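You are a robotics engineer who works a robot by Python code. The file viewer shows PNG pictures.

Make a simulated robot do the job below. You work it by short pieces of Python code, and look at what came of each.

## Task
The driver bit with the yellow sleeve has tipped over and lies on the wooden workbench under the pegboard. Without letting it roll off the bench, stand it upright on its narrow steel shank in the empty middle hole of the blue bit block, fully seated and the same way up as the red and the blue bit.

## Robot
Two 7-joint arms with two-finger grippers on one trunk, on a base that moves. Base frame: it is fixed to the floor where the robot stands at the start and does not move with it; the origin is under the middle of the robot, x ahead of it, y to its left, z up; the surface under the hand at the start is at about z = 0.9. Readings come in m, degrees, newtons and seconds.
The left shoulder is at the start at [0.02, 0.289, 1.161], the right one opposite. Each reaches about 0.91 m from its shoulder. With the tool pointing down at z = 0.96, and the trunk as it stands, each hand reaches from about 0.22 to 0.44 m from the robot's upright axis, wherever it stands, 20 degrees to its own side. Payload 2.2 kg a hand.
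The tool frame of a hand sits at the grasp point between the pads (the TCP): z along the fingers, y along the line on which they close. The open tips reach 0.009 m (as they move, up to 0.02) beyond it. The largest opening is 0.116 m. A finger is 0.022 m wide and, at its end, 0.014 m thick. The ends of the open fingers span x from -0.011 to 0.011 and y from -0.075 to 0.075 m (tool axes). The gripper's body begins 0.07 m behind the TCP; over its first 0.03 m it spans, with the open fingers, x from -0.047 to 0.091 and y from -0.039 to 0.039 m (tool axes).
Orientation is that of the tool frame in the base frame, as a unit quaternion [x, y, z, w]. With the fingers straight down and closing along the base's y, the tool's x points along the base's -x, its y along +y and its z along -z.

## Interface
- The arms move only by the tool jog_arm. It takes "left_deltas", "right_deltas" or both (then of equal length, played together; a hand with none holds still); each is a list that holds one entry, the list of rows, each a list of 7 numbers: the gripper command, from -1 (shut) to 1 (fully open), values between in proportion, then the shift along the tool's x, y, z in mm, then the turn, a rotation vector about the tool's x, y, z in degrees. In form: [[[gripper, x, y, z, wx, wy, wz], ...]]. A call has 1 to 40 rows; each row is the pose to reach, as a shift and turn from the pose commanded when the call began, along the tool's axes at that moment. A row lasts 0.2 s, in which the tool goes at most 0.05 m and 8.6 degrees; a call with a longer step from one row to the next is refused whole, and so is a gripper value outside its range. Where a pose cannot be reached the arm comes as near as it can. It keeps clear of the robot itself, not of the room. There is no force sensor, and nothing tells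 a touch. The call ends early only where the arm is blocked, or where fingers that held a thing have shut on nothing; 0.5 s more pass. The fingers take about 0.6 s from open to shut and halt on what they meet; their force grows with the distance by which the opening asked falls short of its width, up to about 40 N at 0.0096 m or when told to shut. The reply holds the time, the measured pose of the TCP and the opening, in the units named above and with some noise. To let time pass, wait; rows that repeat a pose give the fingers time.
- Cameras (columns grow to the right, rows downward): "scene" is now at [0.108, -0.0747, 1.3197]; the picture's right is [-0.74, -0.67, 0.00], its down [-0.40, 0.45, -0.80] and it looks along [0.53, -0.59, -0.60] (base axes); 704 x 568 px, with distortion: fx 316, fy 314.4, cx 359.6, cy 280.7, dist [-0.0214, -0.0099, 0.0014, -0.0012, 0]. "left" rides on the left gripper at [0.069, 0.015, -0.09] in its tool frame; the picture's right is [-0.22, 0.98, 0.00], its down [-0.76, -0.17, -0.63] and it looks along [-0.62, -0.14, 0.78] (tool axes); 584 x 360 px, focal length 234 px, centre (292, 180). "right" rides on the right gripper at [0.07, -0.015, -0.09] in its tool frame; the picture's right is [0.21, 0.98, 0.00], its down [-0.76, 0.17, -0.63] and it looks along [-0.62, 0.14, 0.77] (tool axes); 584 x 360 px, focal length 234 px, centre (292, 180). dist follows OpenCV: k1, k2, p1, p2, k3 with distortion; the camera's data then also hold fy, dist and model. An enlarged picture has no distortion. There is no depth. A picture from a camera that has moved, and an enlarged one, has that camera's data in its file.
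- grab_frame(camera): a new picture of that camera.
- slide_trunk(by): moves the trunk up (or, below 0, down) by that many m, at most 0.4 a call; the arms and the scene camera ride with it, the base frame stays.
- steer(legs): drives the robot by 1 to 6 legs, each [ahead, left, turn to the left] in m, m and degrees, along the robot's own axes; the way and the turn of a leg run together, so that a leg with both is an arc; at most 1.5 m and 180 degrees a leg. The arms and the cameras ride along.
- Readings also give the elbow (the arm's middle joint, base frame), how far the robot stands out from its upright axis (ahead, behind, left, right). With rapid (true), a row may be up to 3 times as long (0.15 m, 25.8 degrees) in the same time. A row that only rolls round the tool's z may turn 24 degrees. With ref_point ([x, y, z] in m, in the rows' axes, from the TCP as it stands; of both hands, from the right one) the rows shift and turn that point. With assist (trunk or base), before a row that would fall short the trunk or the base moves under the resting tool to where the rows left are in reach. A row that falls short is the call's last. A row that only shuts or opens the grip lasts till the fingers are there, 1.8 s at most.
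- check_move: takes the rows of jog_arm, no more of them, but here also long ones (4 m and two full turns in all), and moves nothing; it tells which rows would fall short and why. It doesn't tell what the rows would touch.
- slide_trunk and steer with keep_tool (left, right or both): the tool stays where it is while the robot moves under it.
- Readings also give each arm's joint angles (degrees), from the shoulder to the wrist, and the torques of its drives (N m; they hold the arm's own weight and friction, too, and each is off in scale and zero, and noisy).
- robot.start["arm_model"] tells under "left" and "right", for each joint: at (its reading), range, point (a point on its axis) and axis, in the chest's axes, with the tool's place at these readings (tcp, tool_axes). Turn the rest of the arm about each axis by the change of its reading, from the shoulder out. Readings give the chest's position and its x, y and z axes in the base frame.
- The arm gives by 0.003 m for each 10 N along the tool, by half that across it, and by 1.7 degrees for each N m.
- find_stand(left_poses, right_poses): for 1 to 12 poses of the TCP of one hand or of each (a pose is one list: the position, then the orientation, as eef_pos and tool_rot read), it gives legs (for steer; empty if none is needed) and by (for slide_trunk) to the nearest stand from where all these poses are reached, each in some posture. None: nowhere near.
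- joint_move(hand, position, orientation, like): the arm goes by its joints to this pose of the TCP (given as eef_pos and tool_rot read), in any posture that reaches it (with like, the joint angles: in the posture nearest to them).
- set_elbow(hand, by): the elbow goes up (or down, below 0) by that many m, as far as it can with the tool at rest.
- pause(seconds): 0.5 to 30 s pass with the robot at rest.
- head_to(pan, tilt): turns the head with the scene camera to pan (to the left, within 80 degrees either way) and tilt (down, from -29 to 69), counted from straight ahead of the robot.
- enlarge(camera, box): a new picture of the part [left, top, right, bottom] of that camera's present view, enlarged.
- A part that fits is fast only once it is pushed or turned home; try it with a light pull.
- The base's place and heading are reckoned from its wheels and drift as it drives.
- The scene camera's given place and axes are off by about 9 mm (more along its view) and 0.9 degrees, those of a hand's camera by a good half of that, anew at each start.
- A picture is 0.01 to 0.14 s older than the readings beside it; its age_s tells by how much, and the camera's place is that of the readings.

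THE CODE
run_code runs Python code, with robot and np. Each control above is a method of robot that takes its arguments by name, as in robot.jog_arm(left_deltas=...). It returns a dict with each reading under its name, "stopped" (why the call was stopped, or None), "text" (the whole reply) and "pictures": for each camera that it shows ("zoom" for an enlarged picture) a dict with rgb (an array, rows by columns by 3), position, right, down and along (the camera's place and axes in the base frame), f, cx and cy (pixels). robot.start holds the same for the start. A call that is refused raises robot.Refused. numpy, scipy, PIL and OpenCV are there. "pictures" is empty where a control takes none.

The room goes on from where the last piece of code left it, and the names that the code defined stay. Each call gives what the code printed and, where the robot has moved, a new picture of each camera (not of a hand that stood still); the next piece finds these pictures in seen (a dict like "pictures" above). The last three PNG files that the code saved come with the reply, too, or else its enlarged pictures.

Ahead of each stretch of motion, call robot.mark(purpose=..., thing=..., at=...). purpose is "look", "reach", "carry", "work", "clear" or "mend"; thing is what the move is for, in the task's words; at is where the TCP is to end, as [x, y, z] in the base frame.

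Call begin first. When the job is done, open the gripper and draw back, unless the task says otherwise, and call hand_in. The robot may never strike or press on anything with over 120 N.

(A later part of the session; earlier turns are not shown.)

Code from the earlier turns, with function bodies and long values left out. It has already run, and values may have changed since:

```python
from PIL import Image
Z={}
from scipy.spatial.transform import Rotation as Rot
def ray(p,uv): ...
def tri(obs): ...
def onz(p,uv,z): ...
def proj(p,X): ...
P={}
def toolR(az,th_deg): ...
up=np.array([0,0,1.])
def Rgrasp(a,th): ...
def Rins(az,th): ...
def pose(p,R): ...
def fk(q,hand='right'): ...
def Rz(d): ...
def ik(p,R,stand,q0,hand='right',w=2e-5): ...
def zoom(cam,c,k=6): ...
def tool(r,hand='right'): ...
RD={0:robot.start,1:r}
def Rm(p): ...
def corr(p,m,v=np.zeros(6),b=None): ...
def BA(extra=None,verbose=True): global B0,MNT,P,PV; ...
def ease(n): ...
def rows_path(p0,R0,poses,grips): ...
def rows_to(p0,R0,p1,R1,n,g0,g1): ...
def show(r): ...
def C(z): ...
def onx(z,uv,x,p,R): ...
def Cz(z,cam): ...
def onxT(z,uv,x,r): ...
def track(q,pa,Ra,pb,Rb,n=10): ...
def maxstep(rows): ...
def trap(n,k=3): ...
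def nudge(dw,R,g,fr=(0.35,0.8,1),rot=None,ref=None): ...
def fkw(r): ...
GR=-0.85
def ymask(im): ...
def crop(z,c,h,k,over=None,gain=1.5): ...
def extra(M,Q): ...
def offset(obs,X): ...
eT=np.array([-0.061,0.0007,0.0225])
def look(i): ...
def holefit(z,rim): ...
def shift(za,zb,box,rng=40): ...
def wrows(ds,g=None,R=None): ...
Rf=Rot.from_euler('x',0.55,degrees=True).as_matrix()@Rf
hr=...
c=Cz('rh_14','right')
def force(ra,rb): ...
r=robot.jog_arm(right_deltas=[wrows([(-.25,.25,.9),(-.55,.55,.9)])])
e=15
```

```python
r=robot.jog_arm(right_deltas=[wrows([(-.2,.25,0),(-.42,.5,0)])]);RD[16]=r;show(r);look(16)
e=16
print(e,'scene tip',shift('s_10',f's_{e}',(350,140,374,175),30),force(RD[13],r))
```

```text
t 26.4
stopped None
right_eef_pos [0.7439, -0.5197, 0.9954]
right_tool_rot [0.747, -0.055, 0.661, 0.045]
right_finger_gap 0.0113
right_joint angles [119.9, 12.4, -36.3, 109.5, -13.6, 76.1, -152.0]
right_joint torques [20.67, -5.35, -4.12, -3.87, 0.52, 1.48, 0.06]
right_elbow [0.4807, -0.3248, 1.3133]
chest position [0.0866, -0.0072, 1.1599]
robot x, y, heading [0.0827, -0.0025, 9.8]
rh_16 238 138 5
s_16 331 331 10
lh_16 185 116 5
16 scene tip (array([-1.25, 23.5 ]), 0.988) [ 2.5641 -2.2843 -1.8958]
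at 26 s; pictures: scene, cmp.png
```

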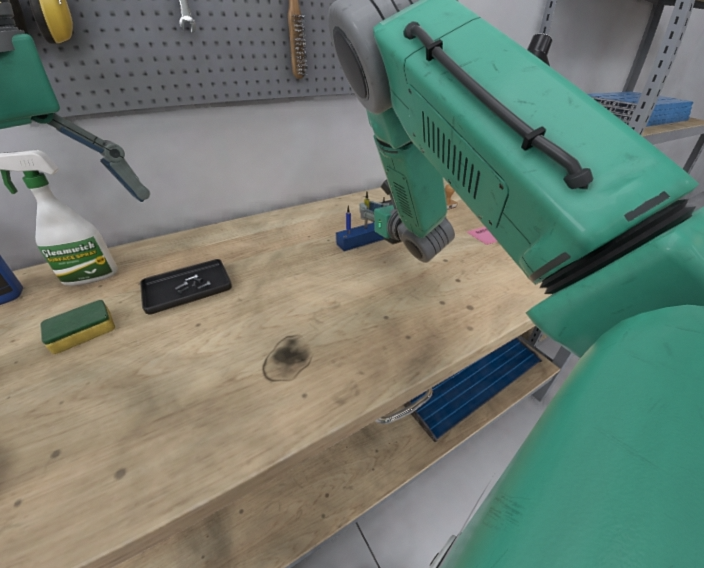

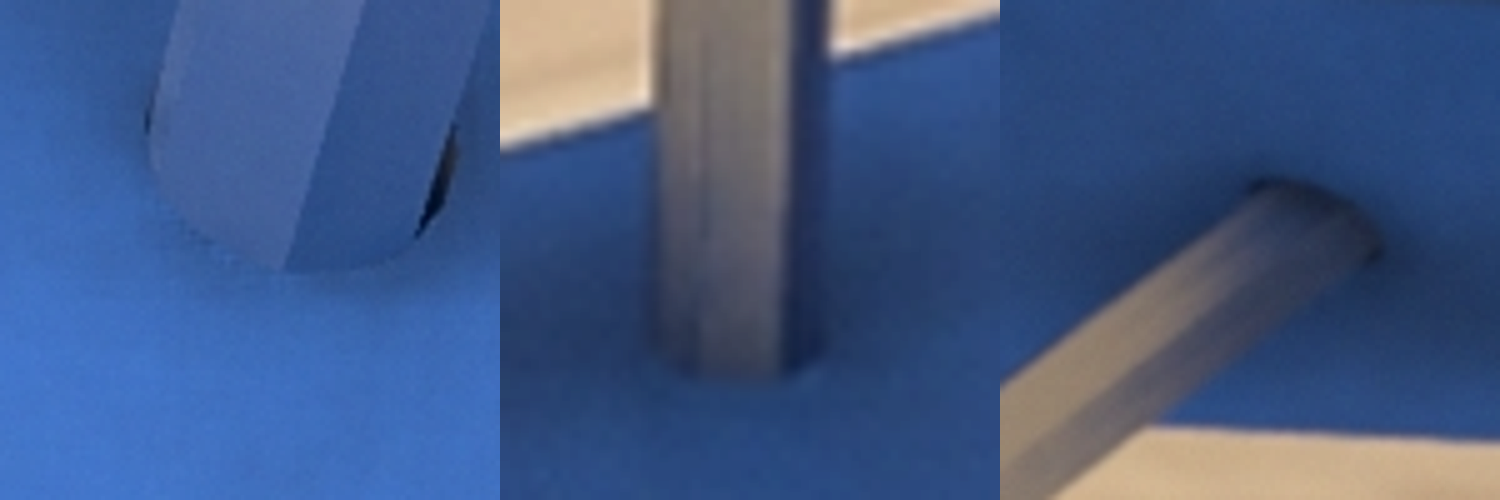

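```python
r=robot.jog_arm(right_deltas=[wrows([(.55,-.6,-1),(.65,-.7,-4),(.65,-.7,-8),(.65,-.7,-12),(.65,-.7,-14)])]);RD[17]=r;show(r);look(17)
e=17
print(e,'scene tip',shift('s_10',f's_{e}',(350,140,374,175),70),force(RD[13],r))
Image.fromarray(Z['s_17']['rgb']).save('s.png')
```

```text
t 27.7
stopped None
right_eef_pos [0.7429, -0.522, 0.9823]
right_tool_rot [0.745, -0.057, 0.663, 0.042]
right_finger_gap 0.0113
right_joint angles [118.4, 13.8, -34.9, 108.4, -13.2, 77.0, -152.8]
right_joint torques [20.35, -4.69, -4.15, -3.53, 0.38, 1.18, 0.07]
right_elbow [0.4829, -0.3324, 1.3013]
chest position [0.0858, -0.0064, 1.1593]
robot x, y, heading [0.0827, -0.0025, 9.8]
rh_17 238 138 5
s_17 331 331 10
lh_17 185 116 5
17 scene tip (array([-2.25 , 54.625]), 0.988) [ 2.8213 -1.9972 -0.8813]
at 28 s; pictures: scene, right, cmp.png, s.png
```

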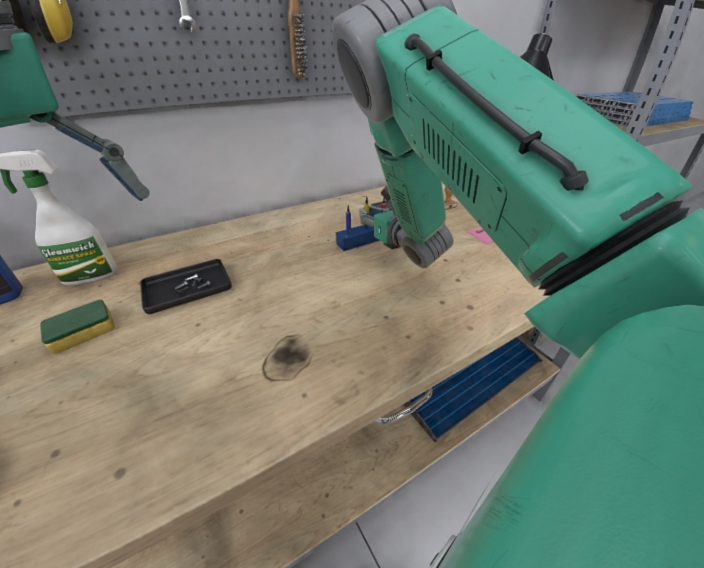

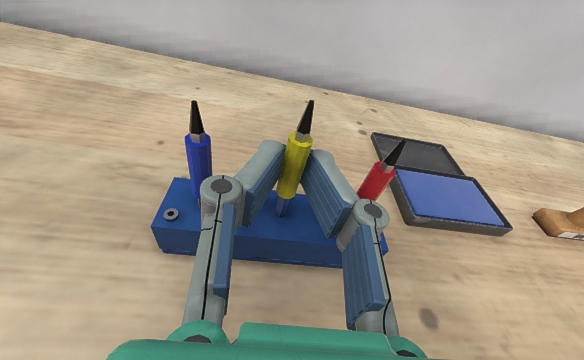

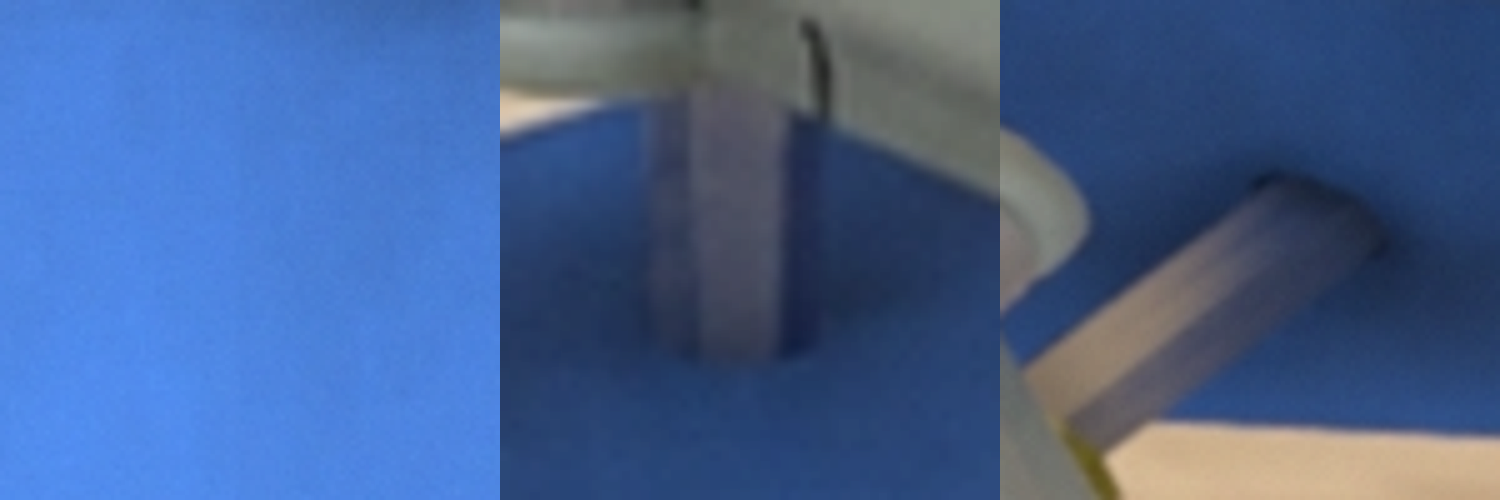

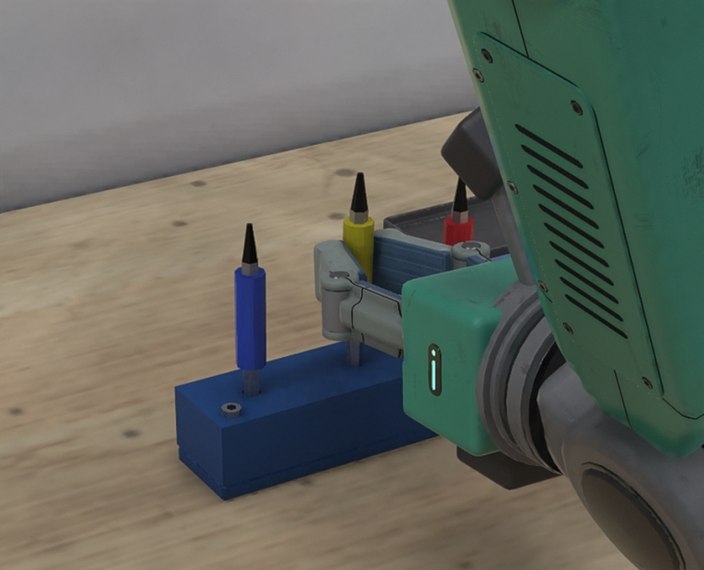

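```python
robot.mark(purpose='work',thing='driver bit with the yellow sleeve',at=[0.7435,-0.522,0.970])
r=robot.jog_arm(right_deltas=[wrows([(.4,-.35,-3),(.5,-.4,-7),(.5,-.4,-11),(.5,-.4,-13.5)])]);RD[18]=r;show(r)
Z['s_18']=zoom('scene',(366,215));Z['r_18']=zoom('right',(296,155),2);Z['l_18']=zoom('left',(48,200),4)
print('scene tip',shift('s_10','s_18',(350,140,374,175),100),force(RD[17],r))
```

```text
t 28.8
stopped None
right_eef_pos [0.7438, -0.5223, 0.9696]
right_tool_rot [0.745, -0.056, 0.663, 0.041]
right_finger_gap 0.0113
right_joint angles [114.5, 11.7, -36.5, 107.2, -11.0, 78.4, -149.5]
right_joint torques [18.27, -3.37, -4.3, -3.34, 0.31, 0.63, 0.07]
right_elbow [0.49, -0.3156, 1.2863]
chest position [0.0853, -0.0048, 1.1604]
robot x, y, heading [0.0827, -0.0025, 9.8]
scene tip (array([-2.25, 81.  ]), 0.978) [-1.2949  1.6665  3.3603]
at 29 s; pictures: scene, right, 121_zoom.png, 122_zoom.png, 123_zoom.png
```

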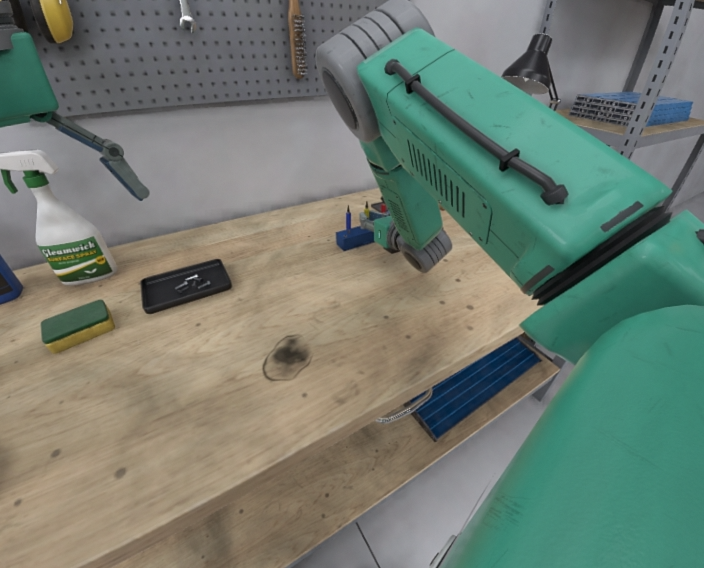

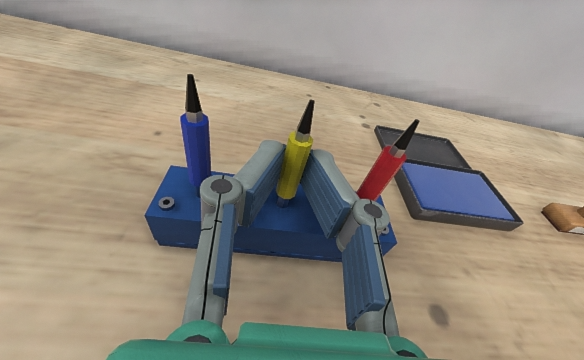

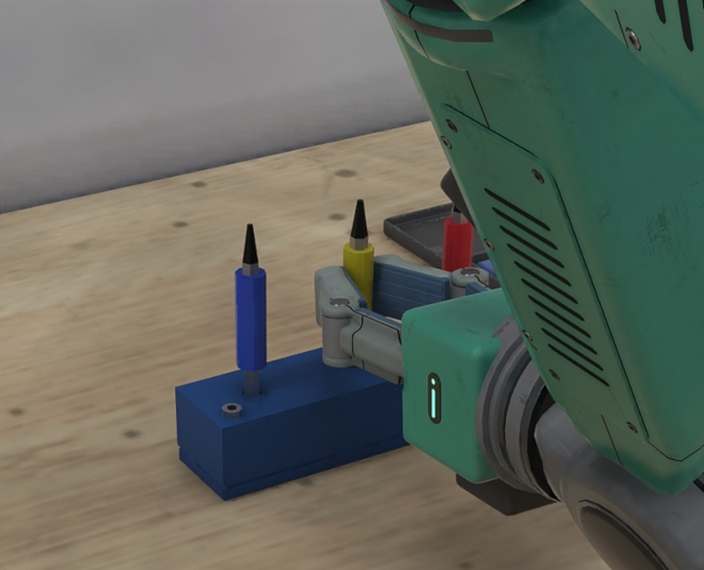

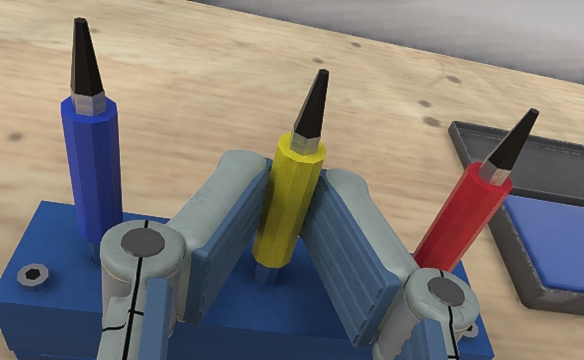

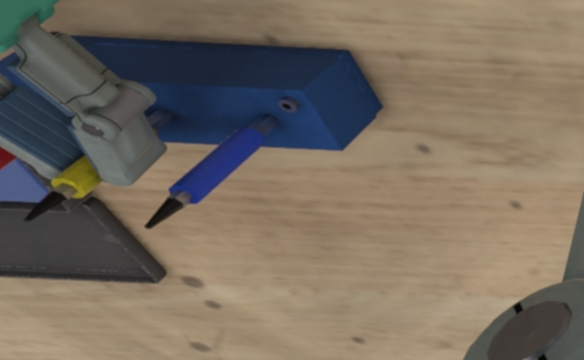

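```python
hd=Rf[:,2].copy();hd[2]=0;hd/=np.linalg.norm(hd)
ds=[(0,0,0)]+[-hd*b+up*z for b,z in[(5,1.5),(18,4),(38,11),(60,24),(80,42),(94,60),(101,72),(103,76)]]
p18,_=tool(RD[18])
robot.mark(purpose='clear',thing='driver bit with the yellow sleeve',at=[float(v) for v in p18+ds[-1]/1000])
r=robot.jog_arm(right_deltas=[wrows(ds,g=-0.5)]);RD[19]=r;show(r)
Z['s_19']=zoom('scene',(366,222));Z['l_19']=zoom('left',(48,200),4)
f=robot.grab_frame(camera='right')['pictures']['right']
Z['r_19']=zoom('right',proj(corr(f,MNT['right']),P['hole']+[0,0,.025]),2.5)
```

```text
t 31.4
stopped None
right_eef_pos [0.6426, -0.5069, 1.0455]
right_tool_rot [0.745, -0.057, 0.664, 0.042]
right_finger_gap 0.027
right_joint angles [127.1, 7.0, -45.1, 130.1, -18.3, 89.2, -148.6]
right_joint torques [16.9, -4.48, -5.05, -2.94, 0.84, 1.14, 0.0]
right_elbow [0.4596, -0.3023, 1.3597]
chest position [0.0864, -0.0054, 1.16]
robot x, y, heading [0.0827, -0.0025, 9.8]
at 31 s; pictures: scene, right, 126_zoom.png, 127_zoom.png, 129_zoom.png
```

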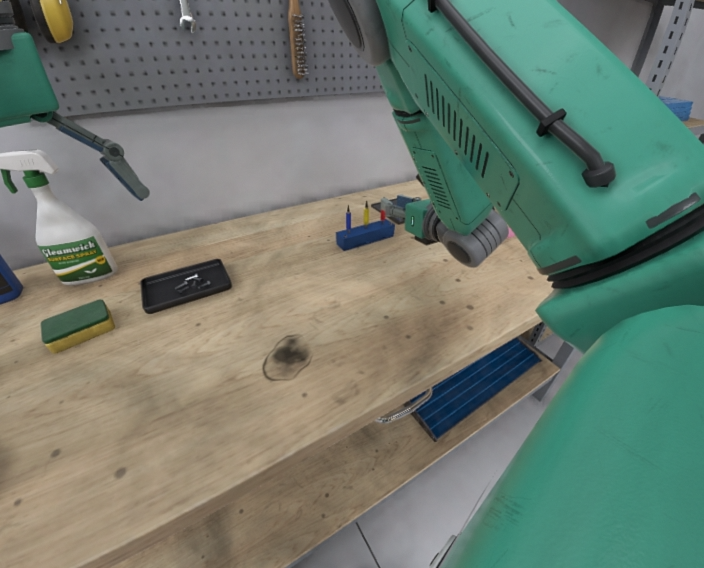

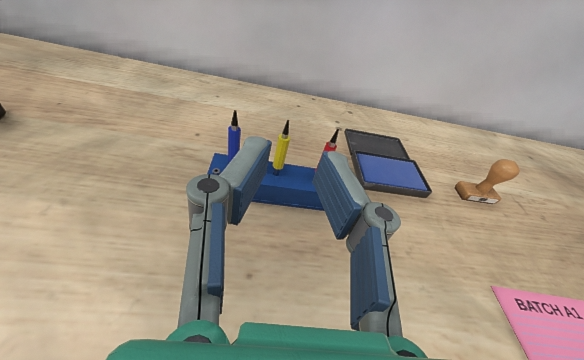

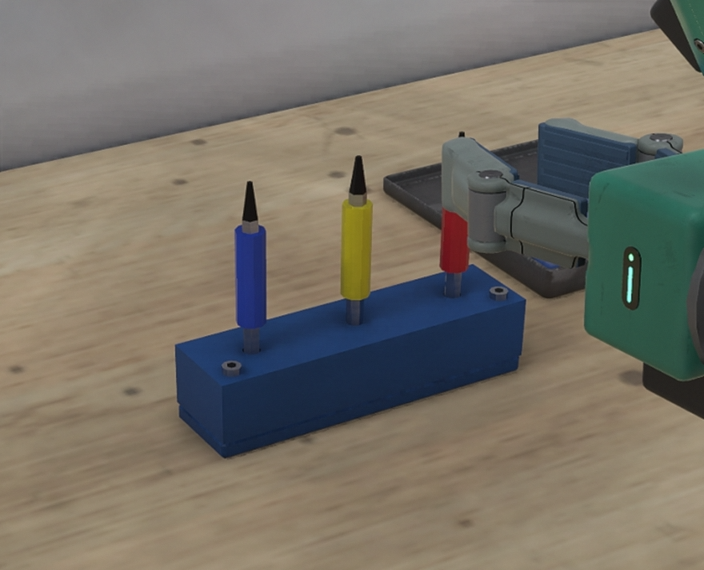

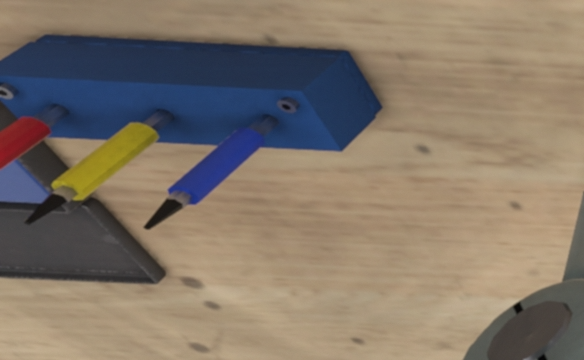

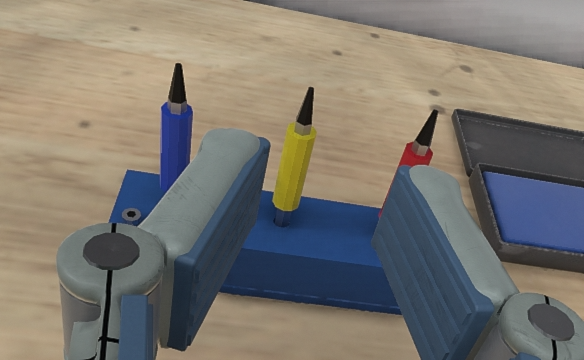

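Request:
hand_in()

```text
Handed in.
```

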